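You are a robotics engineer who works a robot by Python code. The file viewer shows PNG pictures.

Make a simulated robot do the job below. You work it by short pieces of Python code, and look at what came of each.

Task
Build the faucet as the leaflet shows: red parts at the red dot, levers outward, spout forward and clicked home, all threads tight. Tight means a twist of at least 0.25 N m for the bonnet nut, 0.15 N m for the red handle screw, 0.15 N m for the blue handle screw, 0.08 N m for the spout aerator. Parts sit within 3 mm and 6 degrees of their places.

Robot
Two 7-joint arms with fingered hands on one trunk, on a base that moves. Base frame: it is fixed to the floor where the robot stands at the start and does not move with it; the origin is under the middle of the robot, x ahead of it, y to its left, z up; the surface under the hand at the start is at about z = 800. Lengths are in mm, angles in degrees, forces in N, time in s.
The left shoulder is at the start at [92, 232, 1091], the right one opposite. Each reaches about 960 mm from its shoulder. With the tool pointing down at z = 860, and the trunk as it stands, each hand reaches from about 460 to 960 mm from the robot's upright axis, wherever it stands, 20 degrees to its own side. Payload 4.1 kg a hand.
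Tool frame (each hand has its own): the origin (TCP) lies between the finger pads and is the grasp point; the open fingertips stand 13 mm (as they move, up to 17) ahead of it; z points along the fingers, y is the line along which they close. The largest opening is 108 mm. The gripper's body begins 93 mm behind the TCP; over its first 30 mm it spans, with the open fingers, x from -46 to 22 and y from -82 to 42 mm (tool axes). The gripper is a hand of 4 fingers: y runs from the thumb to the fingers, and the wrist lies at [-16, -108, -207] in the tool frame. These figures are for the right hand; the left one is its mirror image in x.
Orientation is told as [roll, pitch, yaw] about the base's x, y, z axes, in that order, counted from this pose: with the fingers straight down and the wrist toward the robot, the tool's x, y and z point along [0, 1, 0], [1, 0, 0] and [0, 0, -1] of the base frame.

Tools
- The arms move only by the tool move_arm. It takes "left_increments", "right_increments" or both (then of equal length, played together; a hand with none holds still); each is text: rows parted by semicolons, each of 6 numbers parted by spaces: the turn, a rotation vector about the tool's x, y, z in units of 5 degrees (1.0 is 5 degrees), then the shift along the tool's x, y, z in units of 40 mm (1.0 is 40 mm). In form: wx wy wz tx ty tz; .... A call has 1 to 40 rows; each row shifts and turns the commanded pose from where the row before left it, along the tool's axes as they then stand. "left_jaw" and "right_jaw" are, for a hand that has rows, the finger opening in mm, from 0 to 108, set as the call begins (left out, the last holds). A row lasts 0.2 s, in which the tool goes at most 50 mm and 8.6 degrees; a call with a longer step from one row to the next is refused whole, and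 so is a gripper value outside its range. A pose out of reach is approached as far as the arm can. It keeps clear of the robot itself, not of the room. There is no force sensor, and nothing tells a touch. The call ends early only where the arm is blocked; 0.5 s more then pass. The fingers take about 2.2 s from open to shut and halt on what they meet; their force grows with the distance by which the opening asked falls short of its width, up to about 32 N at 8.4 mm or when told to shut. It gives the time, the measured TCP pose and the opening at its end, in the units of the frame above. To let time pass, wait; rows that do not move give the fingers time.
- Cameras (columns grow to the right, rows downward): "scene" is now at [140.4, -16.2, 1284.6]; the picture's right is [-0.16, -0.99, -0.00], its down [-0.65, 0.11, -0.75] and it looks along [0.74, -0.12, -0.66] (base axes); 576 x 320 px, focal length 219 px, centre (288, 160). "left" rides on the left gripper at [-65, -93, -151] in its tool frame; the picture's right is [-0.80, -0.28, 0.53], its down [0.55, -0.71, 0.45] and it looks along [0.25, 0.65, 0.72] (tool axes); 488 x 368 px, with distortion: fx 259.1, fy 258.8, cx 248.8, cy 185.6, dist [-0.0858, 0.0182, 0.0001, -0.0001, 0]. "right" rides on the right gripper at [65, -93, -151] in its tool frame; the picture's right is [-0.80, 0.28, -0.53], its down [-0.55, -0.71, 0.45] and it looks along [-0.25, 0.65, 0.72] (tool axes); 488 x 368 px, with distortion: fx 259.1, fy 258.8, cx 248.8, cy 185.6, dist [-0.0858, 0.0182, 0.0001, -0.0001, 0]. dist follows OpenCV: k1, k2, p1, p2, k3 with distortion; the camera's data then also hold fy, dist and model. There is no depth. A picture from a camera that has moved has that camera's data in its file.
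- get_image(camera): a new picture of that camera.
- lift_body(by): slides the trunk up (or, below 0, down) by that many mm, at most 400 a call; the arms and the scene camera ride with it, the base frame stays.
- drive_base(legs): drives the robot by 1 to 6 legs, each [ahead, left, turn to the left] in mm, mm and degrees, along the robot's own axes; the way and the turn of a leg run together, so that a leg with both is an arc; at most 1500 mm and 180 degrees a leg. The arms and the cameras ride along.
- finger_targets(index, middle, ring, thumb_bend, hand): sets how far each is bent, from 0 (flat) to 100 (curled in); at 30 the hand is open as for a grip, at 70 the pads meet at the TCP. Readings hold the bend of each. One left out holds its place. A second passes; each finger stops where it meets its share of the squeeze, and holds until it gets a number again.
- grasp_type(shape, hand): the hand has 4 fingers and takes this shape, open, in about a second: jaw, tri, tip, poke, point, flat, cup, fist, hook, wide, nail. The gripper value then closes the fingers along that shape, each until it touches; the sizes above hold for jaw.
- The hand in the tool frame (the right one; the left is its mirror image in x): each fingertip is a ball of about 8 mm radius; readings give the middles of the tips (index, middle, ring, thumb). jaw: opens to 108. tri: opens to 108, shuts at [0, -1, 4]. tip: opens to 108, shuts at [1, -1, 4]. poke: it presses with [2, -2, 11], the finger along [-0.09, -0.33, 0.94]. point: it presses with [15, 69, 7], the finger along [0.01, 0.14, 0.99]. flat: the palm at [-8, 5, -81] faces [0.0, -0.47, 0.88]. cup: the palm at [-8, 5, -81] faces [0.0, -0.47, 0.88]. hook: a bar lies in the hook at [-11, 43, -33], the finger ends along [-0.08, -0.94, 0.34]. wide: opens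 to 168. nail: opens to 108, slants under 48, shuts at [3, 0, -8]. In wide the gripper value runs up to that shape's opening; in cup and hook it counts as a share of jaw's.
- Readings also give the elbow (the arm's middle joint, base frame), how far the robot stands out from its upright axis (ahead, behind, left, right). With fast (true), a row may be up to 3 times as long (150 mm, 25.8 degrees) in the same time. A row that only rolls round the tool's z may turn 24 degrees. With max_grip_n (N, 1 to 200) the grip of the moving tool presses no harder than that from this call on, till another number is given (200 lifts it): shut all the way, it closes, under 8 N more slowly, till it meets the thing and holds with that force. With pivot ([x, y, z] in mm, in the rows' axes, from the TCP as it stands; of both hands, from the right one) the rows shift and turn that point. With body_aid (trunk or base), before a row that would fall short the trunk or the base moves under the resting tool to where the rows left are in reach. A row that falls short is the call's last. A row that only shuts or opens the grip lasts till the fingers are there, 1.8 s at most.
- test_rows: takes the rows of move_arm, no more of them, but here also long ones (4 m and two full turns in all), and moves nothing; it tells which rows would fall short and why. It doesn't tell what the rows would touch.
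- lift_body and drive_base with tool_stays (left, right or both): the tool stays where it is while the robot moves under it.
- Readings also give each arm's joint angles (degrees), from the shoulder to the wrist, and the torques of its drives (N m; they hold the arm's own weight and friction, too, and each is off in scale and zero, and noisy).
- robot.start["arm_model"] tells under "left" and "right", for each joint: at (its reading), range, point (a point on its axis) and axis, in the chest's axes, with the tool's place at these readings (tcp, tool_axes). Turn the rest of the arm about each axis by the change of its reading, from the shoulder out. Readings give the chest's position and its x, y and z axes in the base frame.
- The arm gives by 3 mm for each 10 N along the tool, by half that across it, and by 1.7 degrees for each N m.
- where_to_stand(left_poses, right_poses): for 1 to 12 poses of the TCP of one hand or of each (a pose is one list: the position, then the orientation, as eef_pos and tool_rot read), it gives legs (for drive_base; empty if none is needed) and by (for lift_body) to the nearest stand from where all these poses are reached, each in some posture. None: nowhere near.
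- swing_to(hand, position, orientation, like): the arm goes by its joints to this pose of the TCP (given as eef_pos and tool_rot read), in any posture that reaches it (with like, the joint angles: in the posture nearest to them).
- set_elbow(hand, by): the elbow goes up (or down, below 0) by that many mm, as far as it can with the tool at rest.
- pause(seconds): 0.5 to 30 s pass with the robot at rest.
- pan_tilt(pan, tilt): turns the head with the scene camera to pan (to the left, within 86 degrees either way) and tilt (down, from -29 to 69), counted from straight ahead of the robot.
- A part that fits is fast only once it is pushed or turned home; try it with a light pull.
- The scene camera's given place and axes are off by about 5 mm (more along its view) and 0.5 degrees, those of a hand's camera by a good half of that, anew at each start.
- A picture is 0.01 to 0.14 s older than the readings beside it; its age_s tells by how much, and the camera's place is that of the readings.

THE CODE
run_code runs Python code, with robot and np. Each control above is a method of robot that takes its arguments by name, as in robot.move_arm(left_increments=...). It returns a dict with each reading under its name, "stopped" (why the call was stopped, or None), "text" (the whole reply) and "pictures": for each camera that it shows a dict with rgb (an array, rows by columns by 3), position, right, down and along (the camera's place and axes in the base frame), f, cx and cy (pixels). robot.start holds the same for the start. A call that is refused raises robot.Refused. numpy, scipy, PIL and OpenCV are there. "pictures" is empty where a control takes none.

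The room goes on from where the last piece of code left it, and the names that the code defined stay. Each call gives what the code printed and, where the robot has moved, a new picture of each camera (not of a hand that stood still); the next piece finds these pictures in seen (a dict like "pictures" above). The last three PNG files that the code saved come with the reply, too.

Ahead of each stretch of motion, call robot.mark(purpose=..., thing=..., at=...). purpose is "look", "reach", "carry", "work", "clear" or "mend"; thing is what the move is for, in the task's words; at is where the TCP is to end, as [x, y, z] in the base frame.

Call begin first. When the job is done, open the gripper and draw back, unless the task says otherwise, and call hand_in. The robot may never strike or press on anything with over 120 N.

Request:
begin()

```text
The code runs in /workdir/runs/start0.
time_s: 0.0
left_eef_pos: [673.8, 20.4, 1083.3]
left_tool_rot: [0.1, 0.2, -0.1]
left_opening: 107.5
left_shape: jaw
left_bend: [30.0, 30.0, 30.0, 30.0]
left_fingertips: [[-9.5, 61.0, 3.3], [11.1, 61.6, 3.6], [28.5, 62.3, -0.3], [7.0, -60.6, 1.4]]
left_joint angles: [96.5, 41.7, -62.3, 103.0, 68.9, -95.1, 78.9]
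left_joint torques: [30.41, 5.83, 10.25, -2.82, -1.86, 0.13, -0.05]
left_elbow: [450.1, 343.4, 1183.3]
right_eef_pos: [503.3, -450.5, 1142.9]
right_tool_rot: [0.1, 0.0, 0.0]
right_opening: 107.8
right_shape: jaw
right_bend: [30.0, 30.0, 30.0, 30.0]
right_fingertips: [[8.9, 60.8, 3.9], [-10.2, 61.7, 3.5], [-28.5, 62.5, 0.1], [-7.2, -60.6, 2.2]]
right_joint angles: [22.0, 125.9, -0.7, 118.4, 112.0, -60.2, 33.6]
right_joint torques: [10.34, 14.03, 8.21, -5.9, -1.32, 0.72, 0.1]
right_elbow: [62.1, -547.1, 1298.7]
trunk travel left (down, up): [-575.0, 365.0]
robot x, y, heading: [0.6, 1.5, 0.3]
stands out: [756.0, 289.0, 406.0, 635.0]
chest position: [4.0, -1.3, 1067.6]
chest axes: [[1.0, 0.0, -0.0035], [0.0, 1.0, 0.0015], [0.0035, -0.0015, 1.0]]
head pan, tilt: [-9.5, 40.9]
at 0 s; pictures: scene, right, left
```

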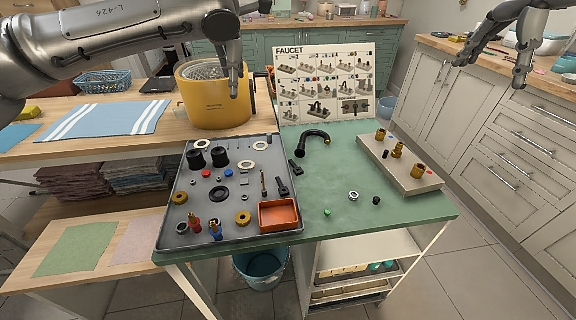

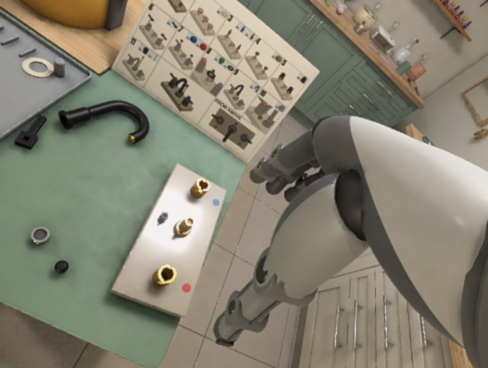

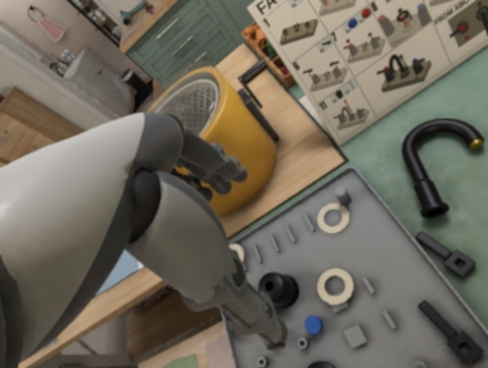

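```python
from PIL import Image
import cv2, json
print(robot.start.keys())
for k,v in robot.start['pictures'].items():
    print(k,{a:(b if a!='rgb' else b.shape) for a,b in v.items()})
def save(rgb,name,box=None,s=3):
    im=Image.fromarray(np.asarray(rgb).astype(np.uint8))
    if box: im=im.crop(box)
    im=im.resize((int(im.width*s),int(im.height*s)),Image.BICUBIC)
    im.save(name)
P0=robot.start['pictures']
save(P0['scene']['rgb'],'a.png',(260,35,390,135),9)
save(P0['scene']['rgb'],'b.png',(140,115,470,275),5)
save(P0['right']['rgb'],'c.png',(100,0,330,180),6)
print(robot.start['arm_model'])
print(robot.start['text'])
```

```text
dict_keys(['stopped', 'text', 'time_s', 'left_eef_pos', 'left_tool_rot', 'left_opening', 'left_shape', 'left_bend', 'left_fingertips', 'left_joint angles', 'left_joint torques', 'left_elbow', 'right_eef_pos', 'right_tool_rot', 'right_opening', 'right_shape', 'right_bend', 'right_fingertips', 'right_joint angles', 'right_joint torques', 'right_elbow', 'trunk travel left (down, up)', 'robot x, y, heading', 'stands out', 'chest position', 'chest axes', 'head pan, tilt', 'pictures', 'arm_model'])
scene {'position': array([ 140.4,  -16.2, 1284.6]), 'right': array([-1.642e-01, -9.864e-01, -9.000e-04]), 'down': array([-0.6483,  0.1086, -0.7536]), 'along': array([ 0.7435, -0.1232, -0.6573]), 'f': 219.4, 'cx': 288.0, 'cy': 160.0, 'age_s': 0.083, 'rgb': (320, 576, 3)}
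right {'position': array([ 408.6, -384. , 1293.2]), 'right': array([ 0.2851, -0.7976,  0.5316]), 'down': array([-0.7057, -0.5501, -0.4466]), 'along': array([ 0.6486, -0.2478, -0.7197]), 'f': 259.1, 'cx': 248.8, 'cy': 185.6, 'fy': 258.8, 'dist': array([-0.0858,  0.0182,  0.0001, -0.0001,  0.    ]), 'model': 'radial', 'age_s': 0.097, 'rgb': (368, 488, 3)}
left {'position': array([ 581.6,  -44.7, 1233.9]), 'right': array([-0.2839, -0.7972, -0.5327]), 'down': array([-0.7066,  0.5495, -0.4458]), 'along': array([ 0.6482,  0.2498, -0.7194]), 'f': 259.1, 'cx': 248.8, 'cy': 185.6, 'fy': 258.8, 'dist': array([-0.0858,  0.0182,  0.0001, -0.0001,  0.    ]), 'model': 'radial', 'age_s': 0.091, 'rgb': (368, 488, 3)}
{'left': {'at': [96.55, 41.69, -62.28, 102.99, 68.92, -95.09, 78.86], 'range': [[-66.0, 170.0], [-23.0, 147.0], [-147.0, 147.0], [2.0, 144.0], [-164.0, 164.0], [-115.0, 115.0], [-172.0, 172.0]], 'point': [[66.3, 167.2, 0.3], [87.8, 233.7, 23.4], [191.6, 275.7, 49.2], [443.4, 344.8, 117.0], [483.9, 246.3, 145.7], [557.2, 39.7, 226.9], [590.5, 39.7, 183.1]], 'axis': [[0.001, -0.9558, -0.2941], [-0.1174, -0.2922, 0.9491], [-0.9033, -0.3658, -0.2243], [0.2959, -0.1523, -0.943], [-0.0997, 0.9769, -0.1891], [-0.78, -0.1947, -0.5947], [-0.6065, 0.0011, 0.7951]], 'slides': [False, False, False, False, False, False, False], 'tcp': [666.6, 23.2, 20.6], 'tool_axes': [[-0.0006, 1.0, -0.0019], [1.0, 0.0007, 0.0059], [0.0059, -0.0019, -1.0]]}, 'right': {'at': [22.03, 125.94, -0.66, 118.37, 112.02, -60.16, 33.58], 'range': [[-66.0, 170.0], [-23.0, 147.0], [-147.0, 147.0], [2.0, 144.0], [-164.0, 164.0], [-115.0, 115.0], [-172.0, 172.0]], 'point': [[66.3, -164.1, 0.8], [74.4, -237.2, 2.4], [60.4, -330.9, 67.4], [56.8, -546.2, 230.0], [159.9, -516.6, 255.4], [385.3, -463.1, 286.7], [418.7, -463.2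, 243.0]], 'axis': [[-0.001, -0.9549, 0.2969], [-0.9257, -0.1114, -0.3614], [-0.1225, -0.8157, 0.5653], [-0.347, 0.5689, 0.7456], [0.8763, 0.4799, 0.0418], [0.4398, -0.8325, 0.3369], [0.6064, -0.0014, -0.7951]], 'slides': [False, False, False, False, False, False, False], 'tcp': [494.8, -447.3, 80.4], 'tool_axes': [[-0.0001, 1.0, -0.0018], [1.0, 0.0001, 0.0058], [0.0058, -0.0018, -1.0]]}}
time_s: 0.0
left_eef_pos: [673.8, 20.4, 1083.3]
left_tool_rot: [0.1, 0.2, -0.1]
left_opening: 107.5
left_shape: jaw
left_bend: [30.0, 30.0, 30.0, 30.0]
left_fingertips: [[-9.5, 61.0, 3.3], [11.1, 61.6, 3.6], [28.5, 62.3, -0.3], [7.0, -60.6, 1.4]]
left_joint angles: [96.5, 41.7, -62.3, 103.0, 68.9, -95.1, 78.9]
left_joint torques: [30.41, 5.83, 10.25, -2.82, -1.86, 0.13, -0.05]
left_elbow: [450.1, 343.4, 1183.3]
right_eef_pos: [503.3, -450.5, 1142.9]
right_tool_rot: [0.1, 0.0, 0.0]
right_opening: 107.8
right_shape: jaw
right_bend: [30.0, 30.0, 30.0, 30.0]
right_fingertips: [[8.9, 60.8, 3.9], [-10.2, 61.7, 3.5], [-28.5, 62.5, 0.1], [-7.2, -60.6, 2.2]]
right_joint angles: [22.0, 125.9, -0.7, 118.4, 112.0, -60.2, 33.6]
right_joint torques: [10.34, 14.03, 8.21, -5.9, -1.32, 0.72, 0.1]
right_elbow: [62.1, -547.1, 1298.7]
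trunk travel left (down, up): [-575.0, 365.0]
robot x, y, heading: [0.6, 1.5, 0.3]
stands out: [756.0, 289.0, 406.0, 635.0]
chest position: [4.0, -1.3, 1067.6]
chest axes: [[1.0, 0.0, -0.0035], [0.0, 1.0, 0.0015], [0.0035, -0.0015, 1.0]]
head pan, tilt: [-9.5, 40.9]
at 0 s; pictures: a.png, b.png, c.png
```

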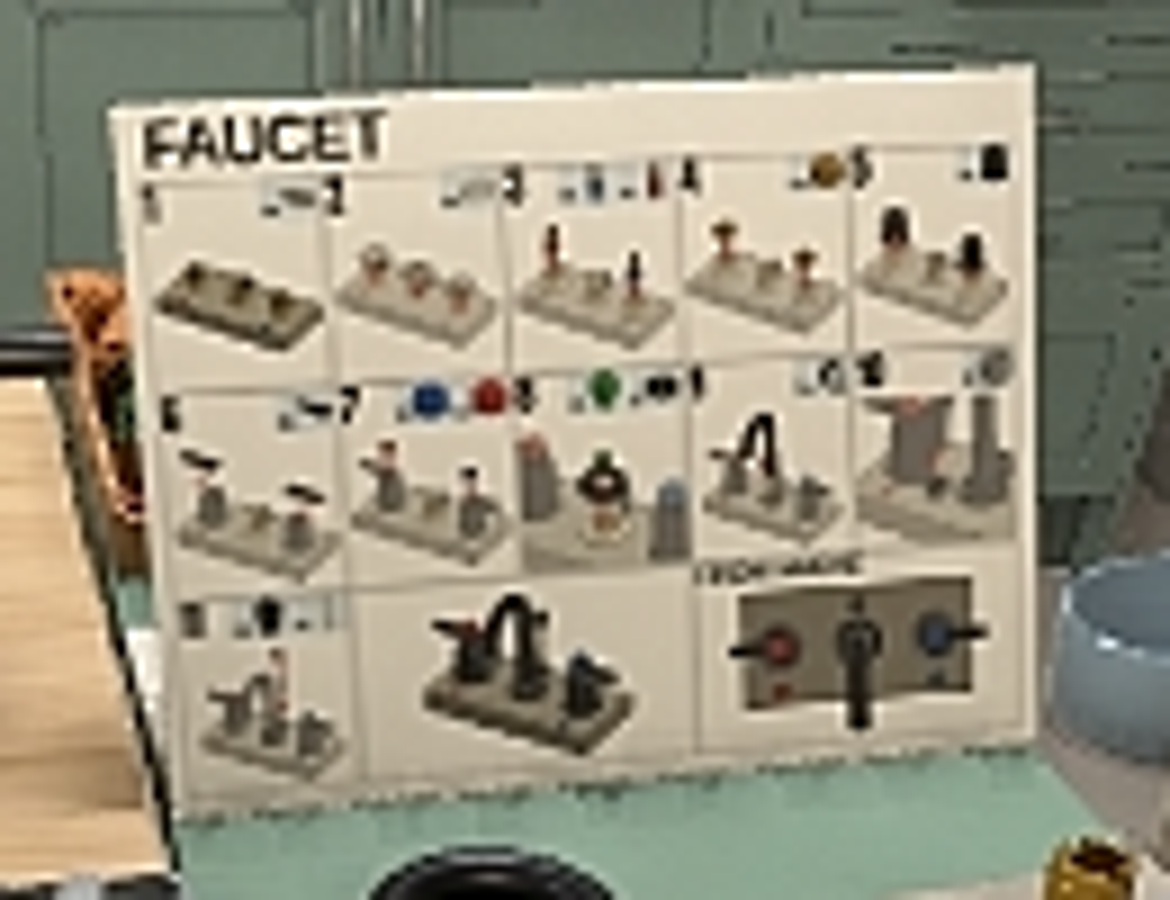

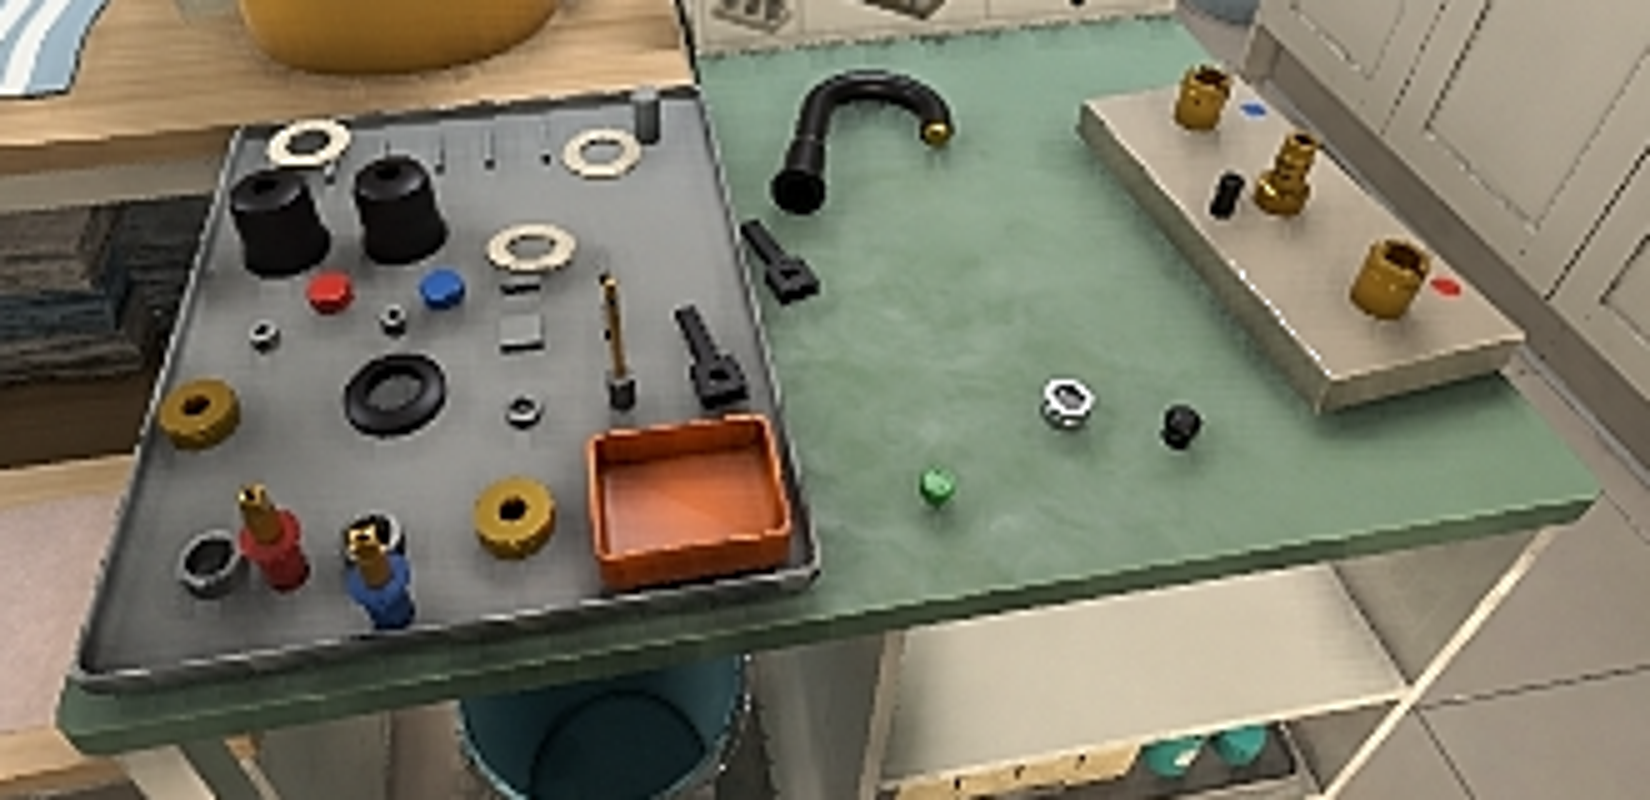

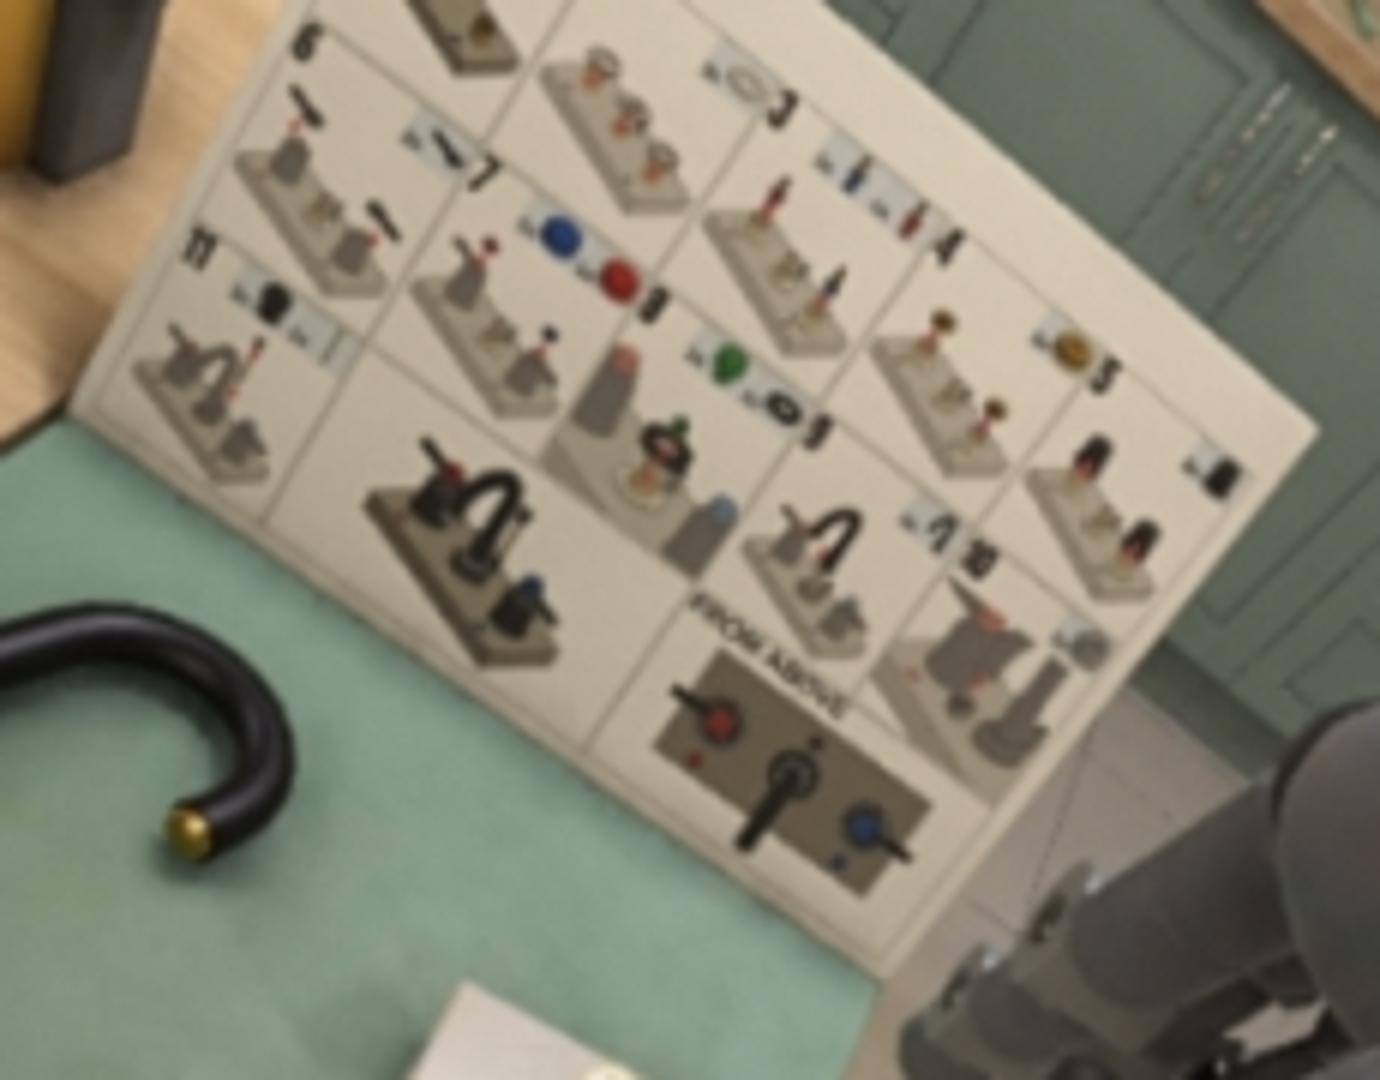

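```python
from scipy.spatial.transform import Rotation as Rot
np.set_printoptions(precision=2,suppress=True,linewidth=160)
def camR(c): return np.array([c['right'],c['down'],c['along']],float).T
def camK(c):
    return np.array([[c['f'],0,c['cx']],[0,c.get('fy',c['f']),c['cy']],[0,0,1.]]), np.array(c.get('dist',np.zeros(5)),float)
def proj(c,P):
    P=np.asarray(P,float); sh=P.shape[:-1]
    q=(P.reshape(-1,3)-c['position'])@camR(c)
    K,d=camK(c)
    x=q[:,0]/q[:,2]; y=q[:,1]/q[:,2]; r2=x*x+y*y
    k=1+d[0]*r2+d[1]*r2*r2+d[4]*r2**3
    xd=x*k+2*d[2]*x*y+d[3]*(r2+2*x*x); yd=y*k+d[2]*(r2+2*y*y)+2*d[3]*x*y
    uv=np.stack([K[0,0]*xd+K[0,2],K[1,1]*yd+K[1,2]],-1)
    uv[q[:,2]<=1]=-1e4
    return uv.reshape(sh+(2,))
def ray(c,uv):
    K,d=camK(c)
    p=cv2.undistortPointsIter(np.array(uv,float).reshape(-1,1,2),K,d,None,None,(cv2.TERM_CRITERIA_COUNT,30,0)).reshape(-1,2)
    v=np.c_[p,np.ones(len(p))]@camR(c).T
    v/=np.linalg.norm(v,axis=1,keepdims=True)
    return v[0] if np.ndim(uv)==1 else v
def onz(c,uv,z):
    v=ray(c,uv); t=(z-c['position'][2])/v[...,2]
    return c['position']+v*np.expand_dims(t,-1)
def tri(*obs):
    A=np.zeros((3,3));b=np.zeros(3)
    for c,uv in obs:
        v=ray(c,uv);M=np.eye(3)-np.outer(v,v);A+=M;b+=M@c['position']
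    p=np.linalg.solve(A,b)
    return p,[float(np.round(np.linalg.norm(proj(c,p)-uv),2)) for c,uv in obs]
# pixel convention: continuous coords, pixel i covers [i,i+1] -> centre i+0.5 (cx=288 for 576 px)
def sample(c,P):
    uv=proj(c,P).astype(np.float32)-0.5
    return cv2.remap(np.asarray(c['rgb']).astype(np.uint8),uv[...,0],uv[...,1],cv2.INTER_CUBIC)
def top(c,z,xr,yr,s=3,name=None,grid=50):
    xs=np.arange(xr[1],xr[0],-1/s); ys=np.arange(yr[1],yr[0],-1/s)
    X,Y=np.meshgrid(xs,ys,indexing='ij')
    im=sample(c,np.stack([X,Y,np.full_like(X,z)],-1)).copy()
    if grid:
        for x in np.arange(np.ceil(xr[0]/grid)*grid,xr[1],grid):
            r=int(round((xr[1]-x)*s)); 
            cv2.putText(im,str(int(x)),(2,r-2),0,0.45,(255,255,0),1)
            for y in np.arange(np.ceil(yr[0]/grid)*grid,yr[1],grid):
                cv2.drawMarker(im,(int(round((yr[1]-y)*s)),r),(255,0,255),cv2.MARKER_CROSS,7,1)
        for y in np.arange(np.ceil(yr[0]/grid)*grid,yr[1],grid):
            cv2.putText(im,str(int(y)),(int((yr[1]-y)*s)-12,12),0,0.45,(255,255,0),1)
    if name: Image.fromarray(im).save(name)
    return im
S,Rr,L=P0['scene'],P0['right'],P0['left']
print('red dot',tri((S,(429.3,172.3)),(Rr,(187,288.3))))
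print('blue dot',tri((S,(390.6,136.7)),(Rr,(216.3,202.8))))
print('spout tip',tri((S,(327.2,141.4)),(Rr,(131.5,139)),(L,(477,144))))
print('blue screw',tri((S,(228.5,172)),(L,(314,324))))
print('washer',tri((S,(246.3,164.4)),(L,(335.5,287))))
print('washer2',tri((S,(260.3,145.6)),(L,(333.5,217.5))))
print('aer',tri((S,(353.6,194.6)),(Rr,(40,234.5))))
top(S,800,(330,900),(-480,250),2,'a.png');top(Rr,800,(330,900),(-480,250),2,'b.png');top(L,800,(330,900),(-480,250),2,'c.png');
```

```text
red dot (array([ 540.87, -512.35,  821.5 ]), [1.17, 1.76])
blue dot (array([ 730.96, -491.29,  823.74]), [0.86, 1.36])
spout tip (array([ 765.67, -264.63,  806.11]), [0.98, 1.43, 2.49])
blue screw (array([652.71,  87.11, 809.71]), [0.36, 0.75])
washer (array([688.71,  32.92, 801.07]), [0.4, 0.86])
washer2 (array([800.36, -19.95, 787.63]), [0.26, 0.56])
aer (array([ 507.94, -261.75,  806.78]), [1.16, 1.96])
at 0 s; pictures: a.png, b.png, c.png
```

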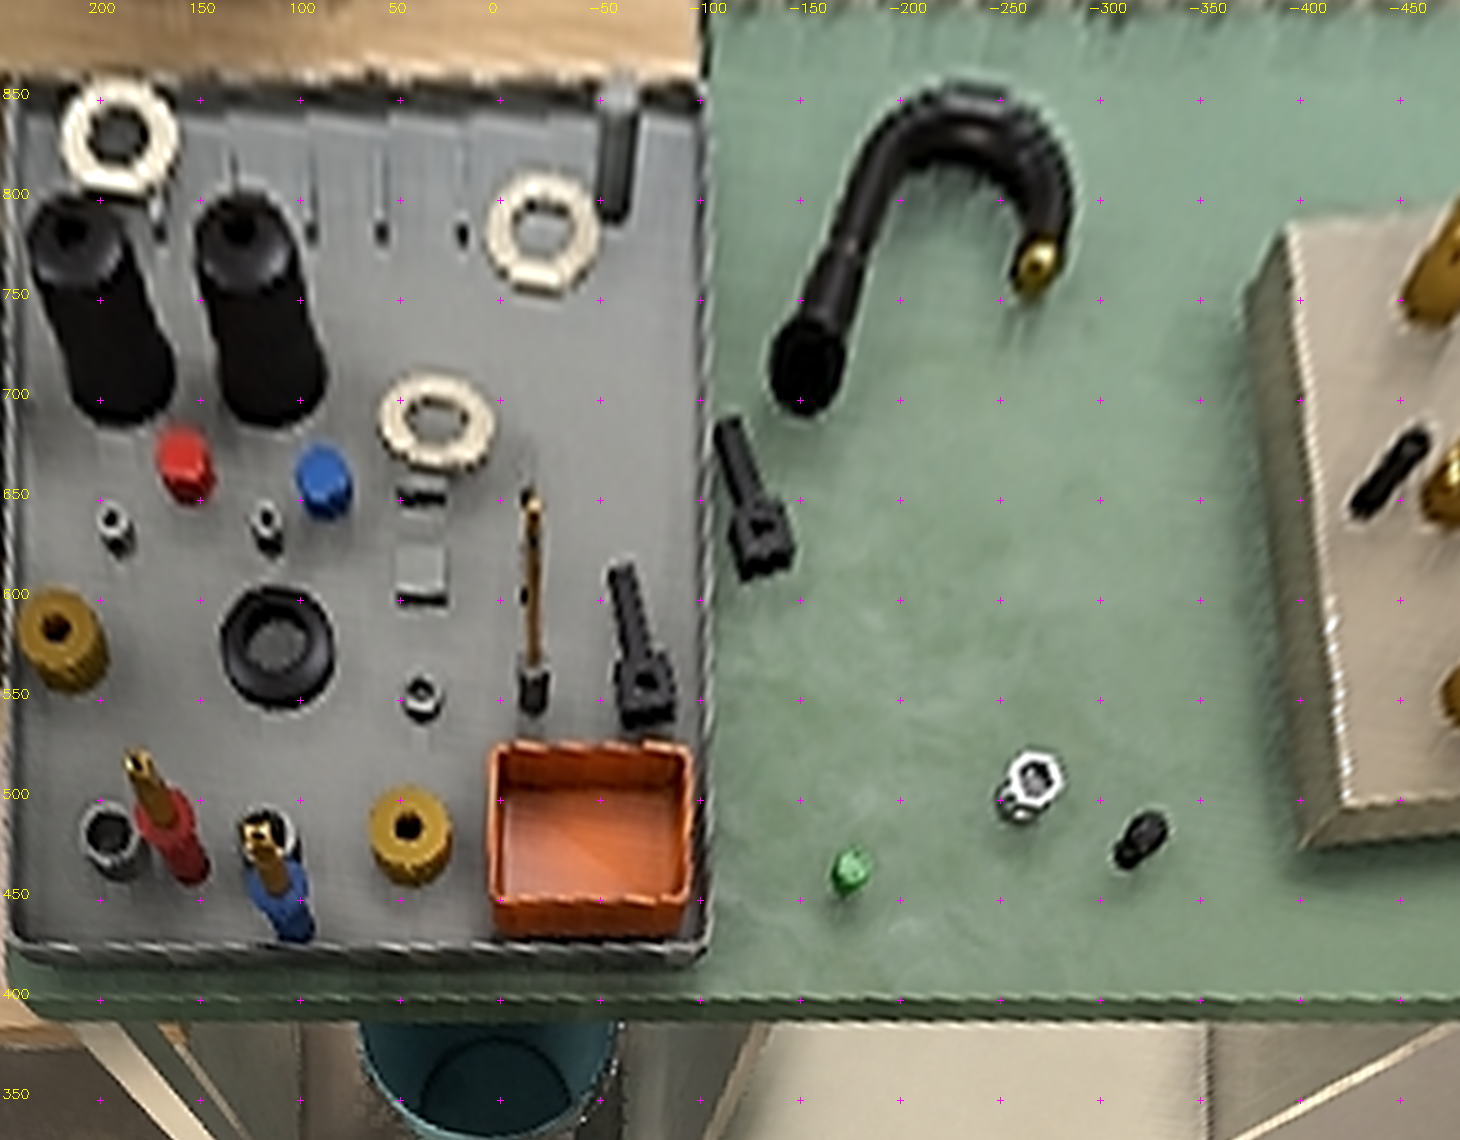

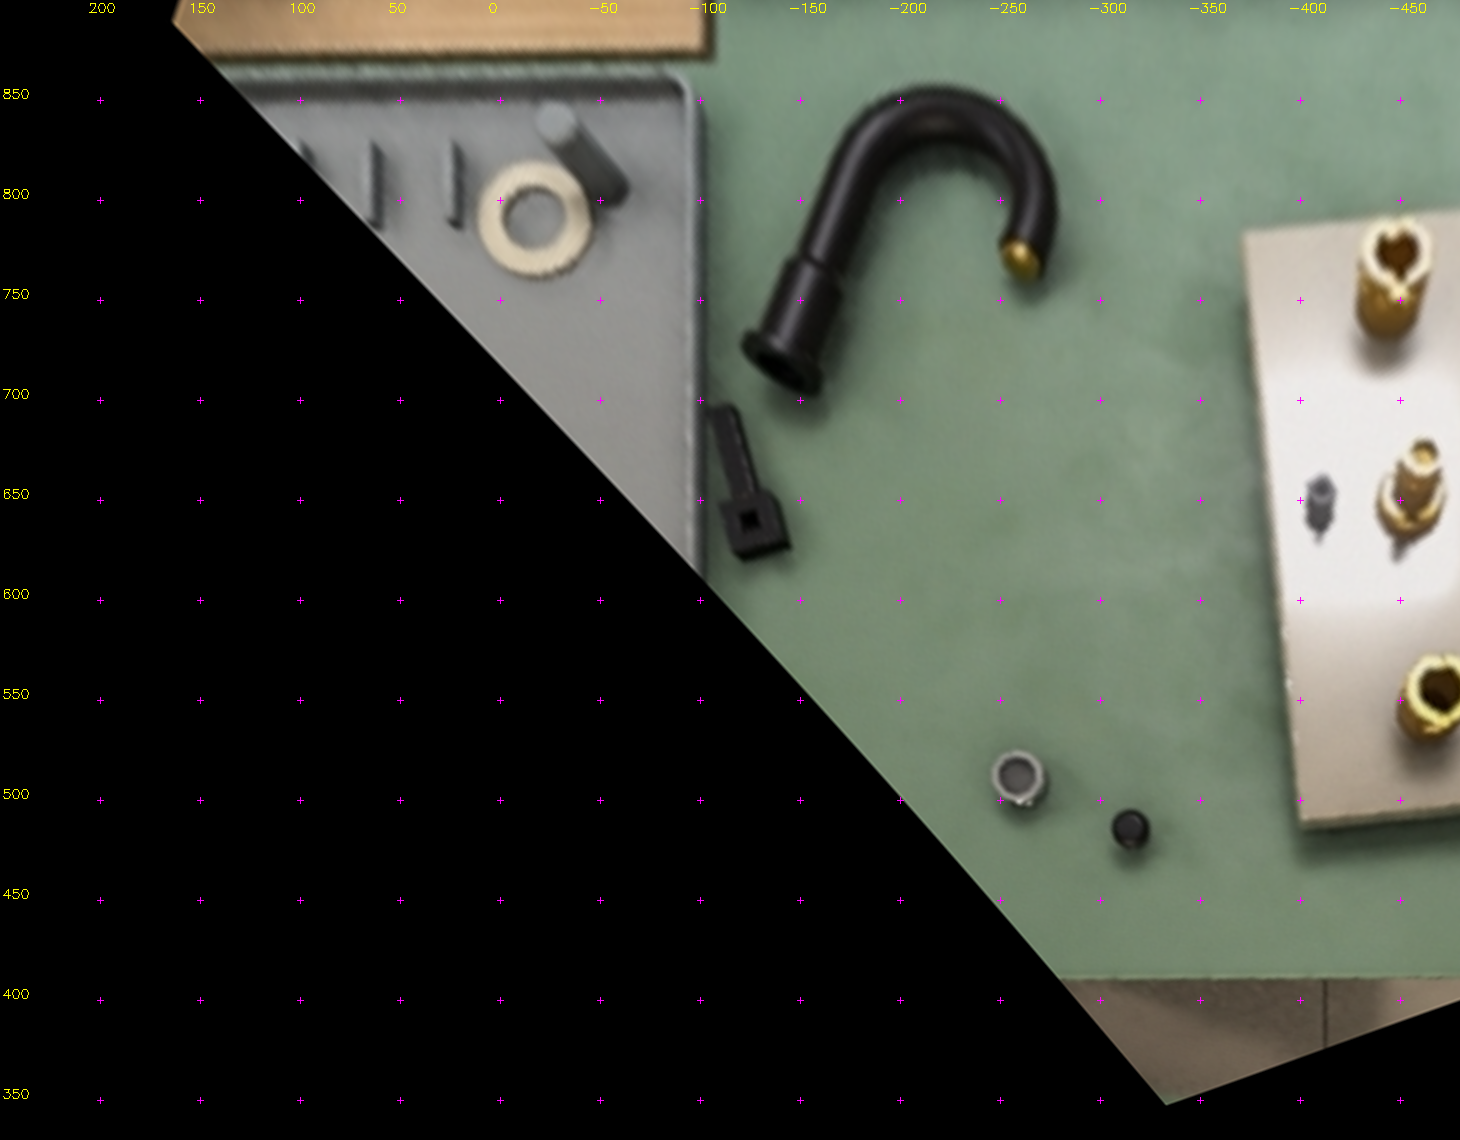

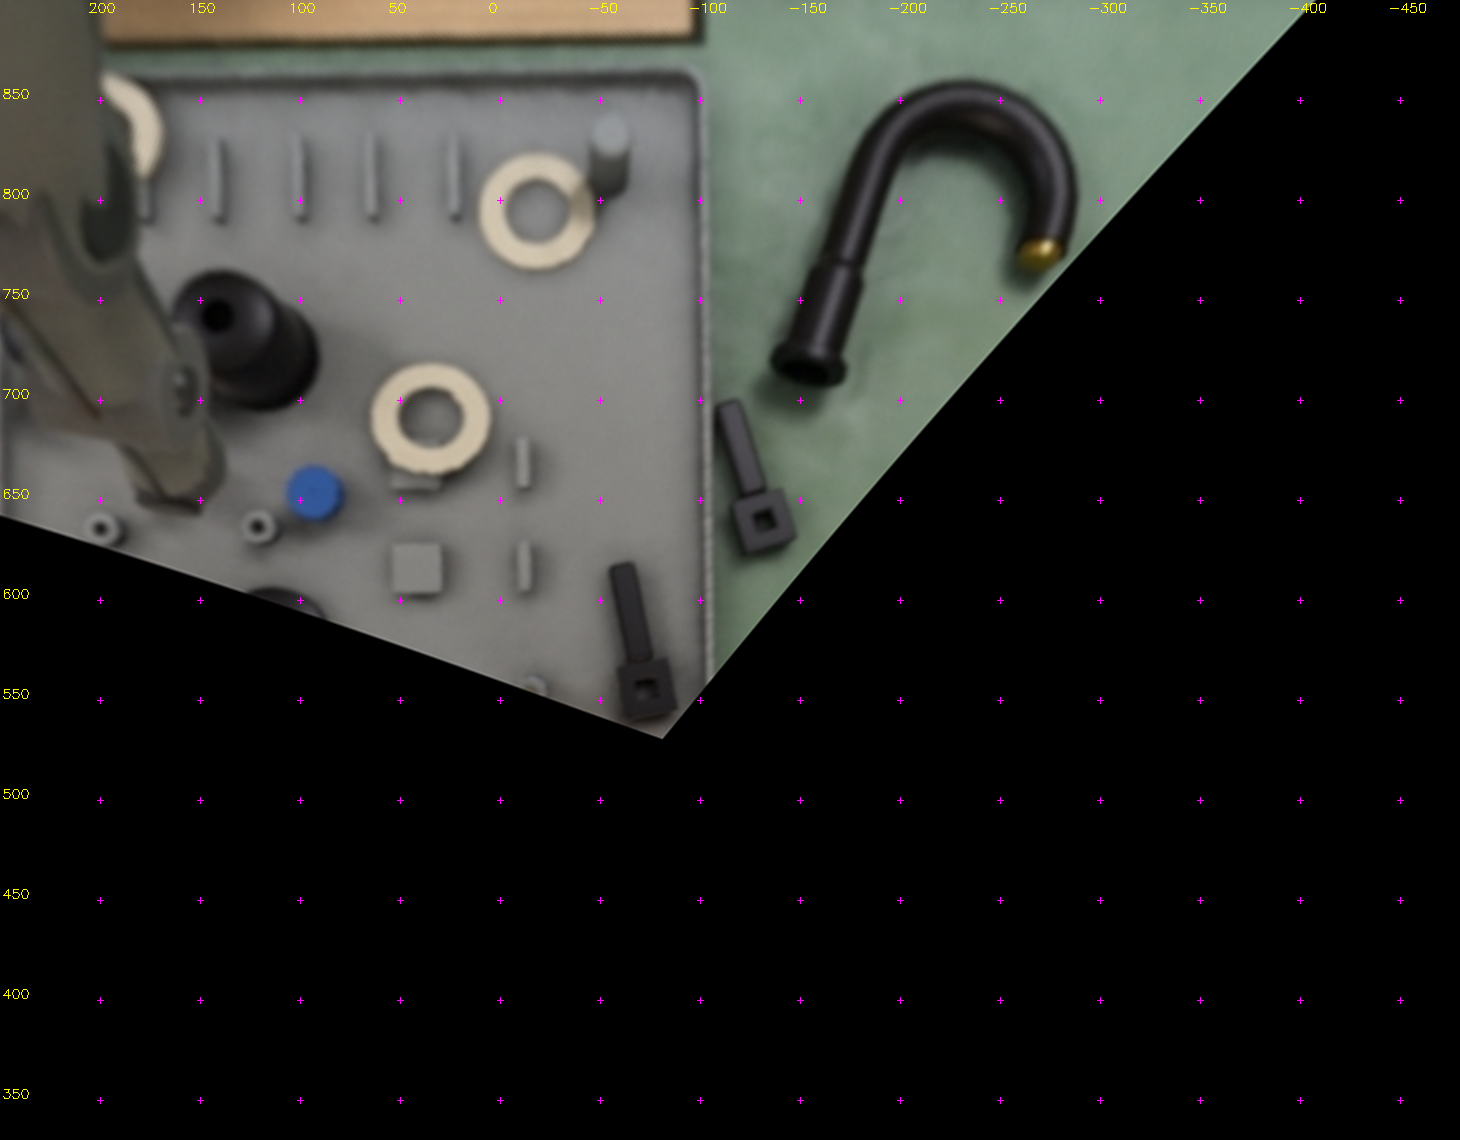

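```python
top(Rr,823,(420,860),(-620,-330),3,'a.png')
print('leaflet corners')
for s,r in [((280.5,126),(111.5,68.5)),((375,117.3),(246.5,163.5)),((375,42),(319.5,72))]:
    print(tri((S,s),(Rr,r)))
save(Rr['rgb'],'b.png',(100,150,240,330),7)
save(S['rgb'],'c.png',(150,120,320,265),8)
```

```text
leaflet corners
(array([ 908.33, -110.34,  800.84]), [1.08, 1.83])
(array([ 910.82, -524.74,  799.77]), [1.05, 1.65])
(array([1049.06, -521.76, 1063.66]), [0.64, 1.08])
at 0 s; pictures: a.png, b.png, c.png
```

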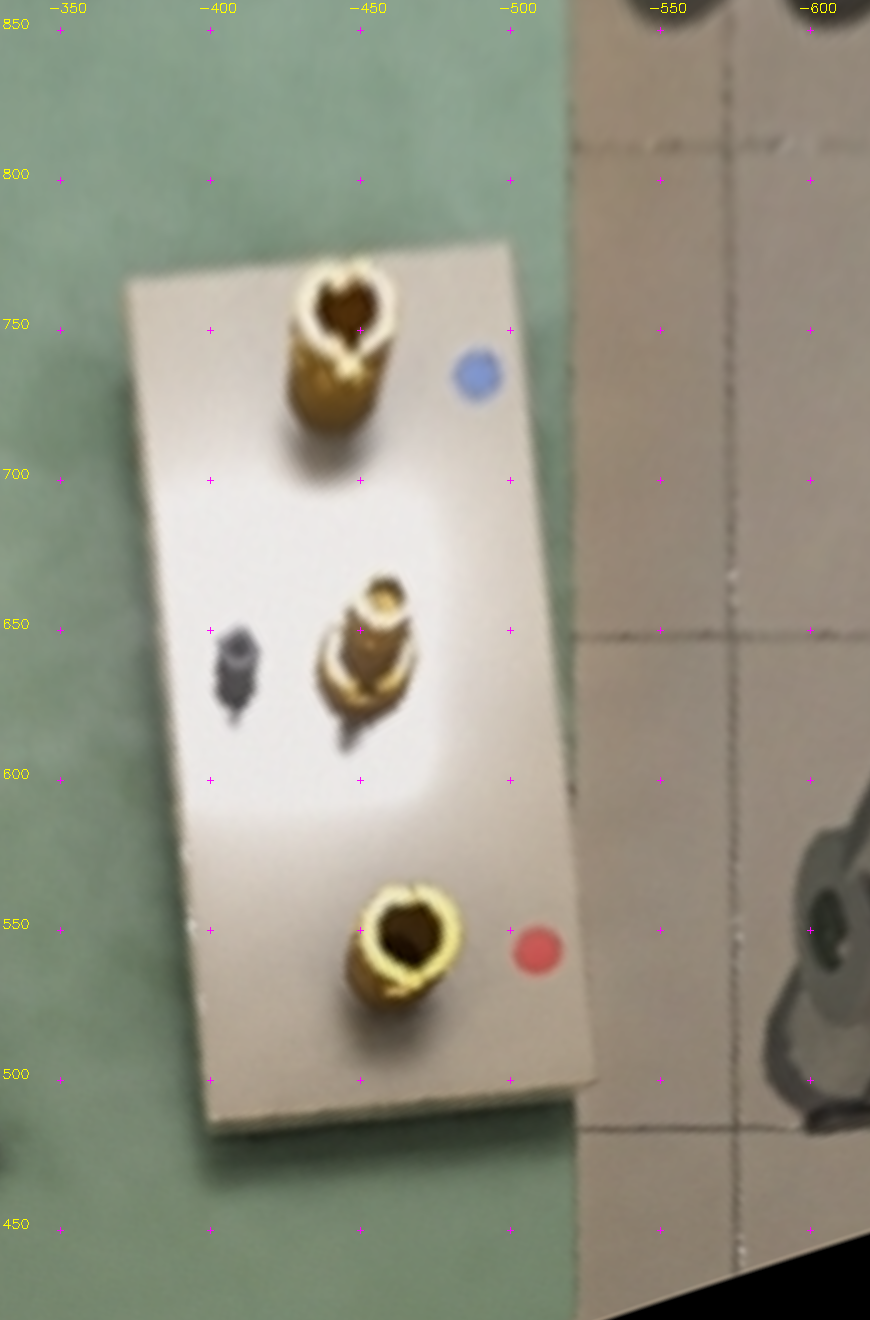

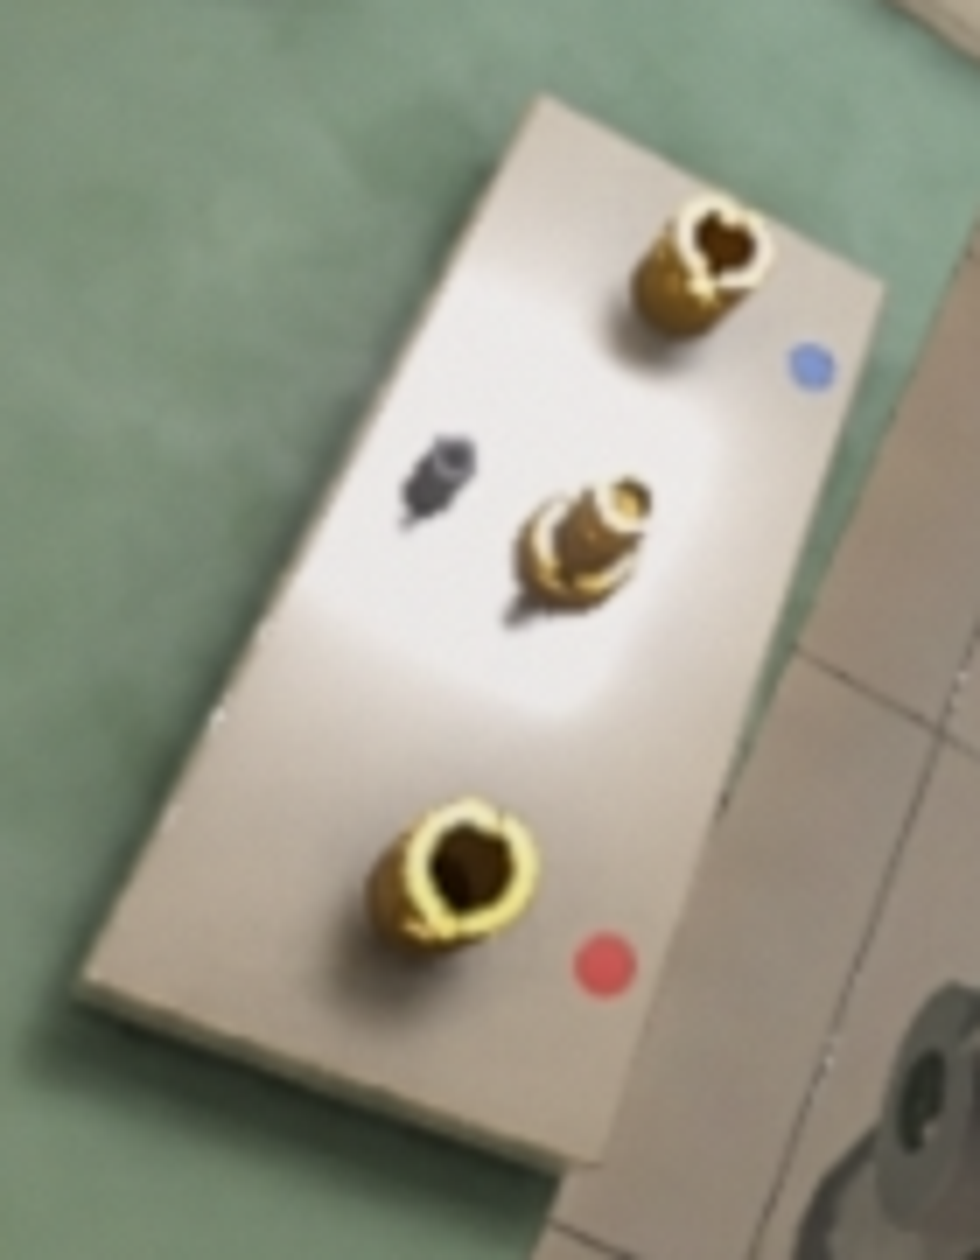

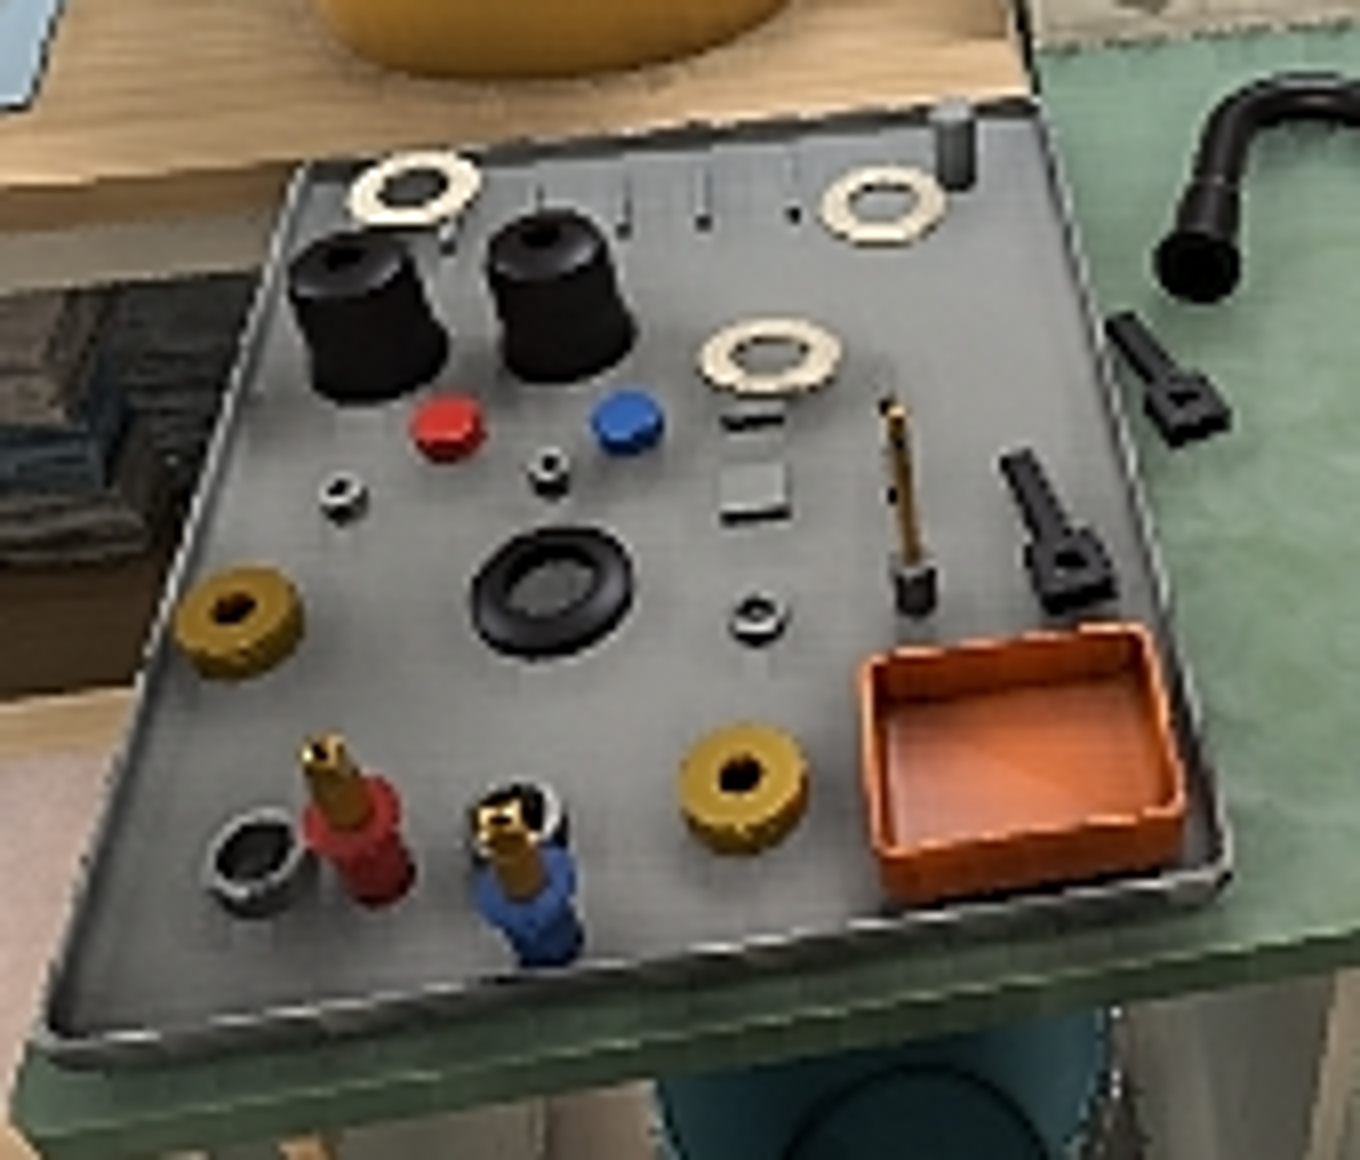

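```python
AM=robot.start['arm_model']
R0=np.array([[0,1,0],[1,0,0],[0,0,-1.]]).T   # columns: tool x,y,z
def rpy2R(r): return Rot.from_euler('xyz',r,degrees=True).as_matrix()@R0
def R2rpy(R): return Rot.from_matrix(R@R0.T).as_euler('xyz',degrees=True)
def Rz(a): return Rot.from_euler('z',a,degrees=True).as_matrix()
def Rx(a): return Rot.from_euler('x',a,degrees=True).as_matrix()
def Ry(a): return Rot.from_euler('y',a,degrees=True).as_matrix()
def down(yaw): return Rz(yaw)@R0
def rod(a,t):
    K=np.array([[0,-a[2],a[1]],[a[2],0,-a[0]],[-a[1],a[0],0]]);return np.eye(3)+np.sin(t)*K+(1-np.cos(t))*K@K
MD={}
for h in AM:
    m=AM[h];ax=np.array(m['axis']);ax/=np.linalg.norm(ax,axis=1,keepdims=True)
    MD[h]=dict(at=np.array(m['at']),rg=np.array(m['range']),pt=np.array(m['point']),ax=ax,tcp=np.array(m['tcp']),R=Rot.from_matrix(np.array(m['tool_axes']).T).as_matrix())
def fk(h,q):
    m=MD[h];R=np.eye(3);t=np.zeros(3);pts=[];axs=[]
    for i in range(7):
        pts.append(R@m['pt'][i]+t);axs.append(R@m['ax'][i])
        Ri=rod(m['ax'][i],np.radians(q[i]-m['at'][i]));ti=m['pt'][i]-Ri@m['pt'][i]
        t=R@ti+t;R=R@Ri
    return R@m['tcp']+t,R@m['R'],np.array(pts),np.array(axs)
def ik(h,p,R,q0,it=60,mg=4):
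    m=MD[h];q=np.array(q0,float);lo=m['rg'][:,0]+mg;hi=m['rg'][:,1]-mg
    for k in range(it):
        P,Q,pts,axs=fk(h,q)
        e=np.r_[(p-P)/300,Rot.from_matrix(R@Q.T).as_rotvec()]
        if np.linalg.norm(e)<1e-3: return q,True
        J=np.r_[np.cross(axs,P-pts).T/300,axs.T]
        w=np.ones(7)
        for _ in range(3):
            Jw=J*w;dq=np.degrees(w*(Jw.T@np.linalg.solve(Jw@Jw.T+1e-3*np.eye(6),e)))
            bad=((q<=lo+1e-6)&(dq<0))|((q>=hi-1e-6)&(dq>0))
            if not bad.any():break
            w[bad]=0
        s=np.abs(dq).max()
        if s>15:dq*=15/s
        q=np.clip(q+dq,lo,hi)
    return q,False
def yawrange(h,p,base=(0,0,0),dz=0,y0=0):
    Rb=Rz(base[2]);c=np.array([base[0],base[1],0])+Rb@np.array([4,-1.3,1067.6+dz])
    pc=Rb.T@(np.array(p)-c)
    q0=MD['left']['at'] if h=='left' else MD['left']['at']
    best=None
    for ys in [y0,-45,45,-90,90]:
        q,ok=ik(h,pc,Rb.T@down(ys),q0,150)
        if ok:break
    if not ok:return None
    out=[]
    for sg in(-1,1):
        qq=q.copy();y=ys
        while abs(y)<300:
            q2,ok=ik(h,pc,Rb.T@down(y+sg*5),qq)
            if not ok:break
            qq=q2;y+=sg*5
        out.append(y)
    return out
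pts={'red':(538,-461,890),'blue':(730,-441,890),'w3':(825,190,815),'nutL':(570,215,815),'cartB':(440,105,850),'nutR':(480,45,815),'green':(465,-175,810),'spout':(790,-175,815)}
for base in [(0,0,0),(0,-150,0),(0,-250,0),(0,-350,0),(60,-300,0),(0,-250,-10)]:
    print(base,{k:yawrange('left',p,base) for k,p in pts.items()})
print('R',{k:yawrange('right',p) for k,p in pts.items()})
for base in [(0,-250,0)]:
    print('R',base,{k:yawrange('right',p,base) for k,p in pts.items()})
print(onz(S,(480,205),0),onz(S,(570,290),0),onz(S,(440,165),0))
```

```text
(0, 0, 0) {'red': None, 'blue': None, 'w3': [-75, 85], 'nutL': [-245, 80], 'cartB': [-285, -90], 'nutR': [-280, -25], 'green': [-270, 50], 'spout': [-55, 15]}
(0, -150, 0) {'red': [-140, 40], 'blue': [-55, -5], 'w3': [-60, 90], 'nutL': [-220, 100], 'cartB': [-255, -75], 'nutR': [-265, -60], 'green': [-280, 40], 'spout': [-85, 60]}
(0, -250, 0) {'red': [-180, 100], 'blue': [-90, 40], 'w3': [-40, 90], 'nutL': [-205, 120], 'cartB': [-245, -50], 'nutR': [-250, -40], 'green': [45, 45], 'spout': [-90, 85]}
(0, -350, 0) {'red': [-255, 105], 'blue': [-110, 70], 'w3': [-15, 75], 'nutL': [-180, 140], 'cartB': [-220, -20], 'nutR': [-230, 0], 'green': [-275, -70], 'spout': [-95, 100]}
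(60, -300, 0) {'red': [-265, 100], 'blue': [-130, 80], 'w3': [-55, 115], 'nutL': [-200, 120], 'cartB': [-220, -50], 'nutR': [-240, -60], 'green': [75, 105], 'spout': [-130, 130]}
(0, -250, -10) {'red': [-250, 100], 'blue': [-110, 60], 'w3': [-55, 110], 'nutL': [-205, 115], 'cartB': [-230, -55], 'nutR': [-250, -10], 'green': None, 'spout': [-115, 110]}
R {'red': [-125, 205], 'blue': [-140, 90], 'w3': None, 'nutL': [-85, 160], 'cartB': [-40, 285], 'nutR': [-45, 275], 'green': [70, 275], 'spout': [-100, 95]}
R (0, -250, 0) {'red': [-75, -45], 'blue': [-135, 130], 'w3': None, 'nutL': None, 'cartB': [-20, 155], 'nutR': [-50, 165], 'green': [-45, 280], 'spout': [-50, 80]}
[  878.35 -1540.26     0.  ] [  312.82 -1558.55     0.  ] [ 1310.58 -1546.27     0.  ]
at 0 s; pictures: none, as the robot has not moved
```

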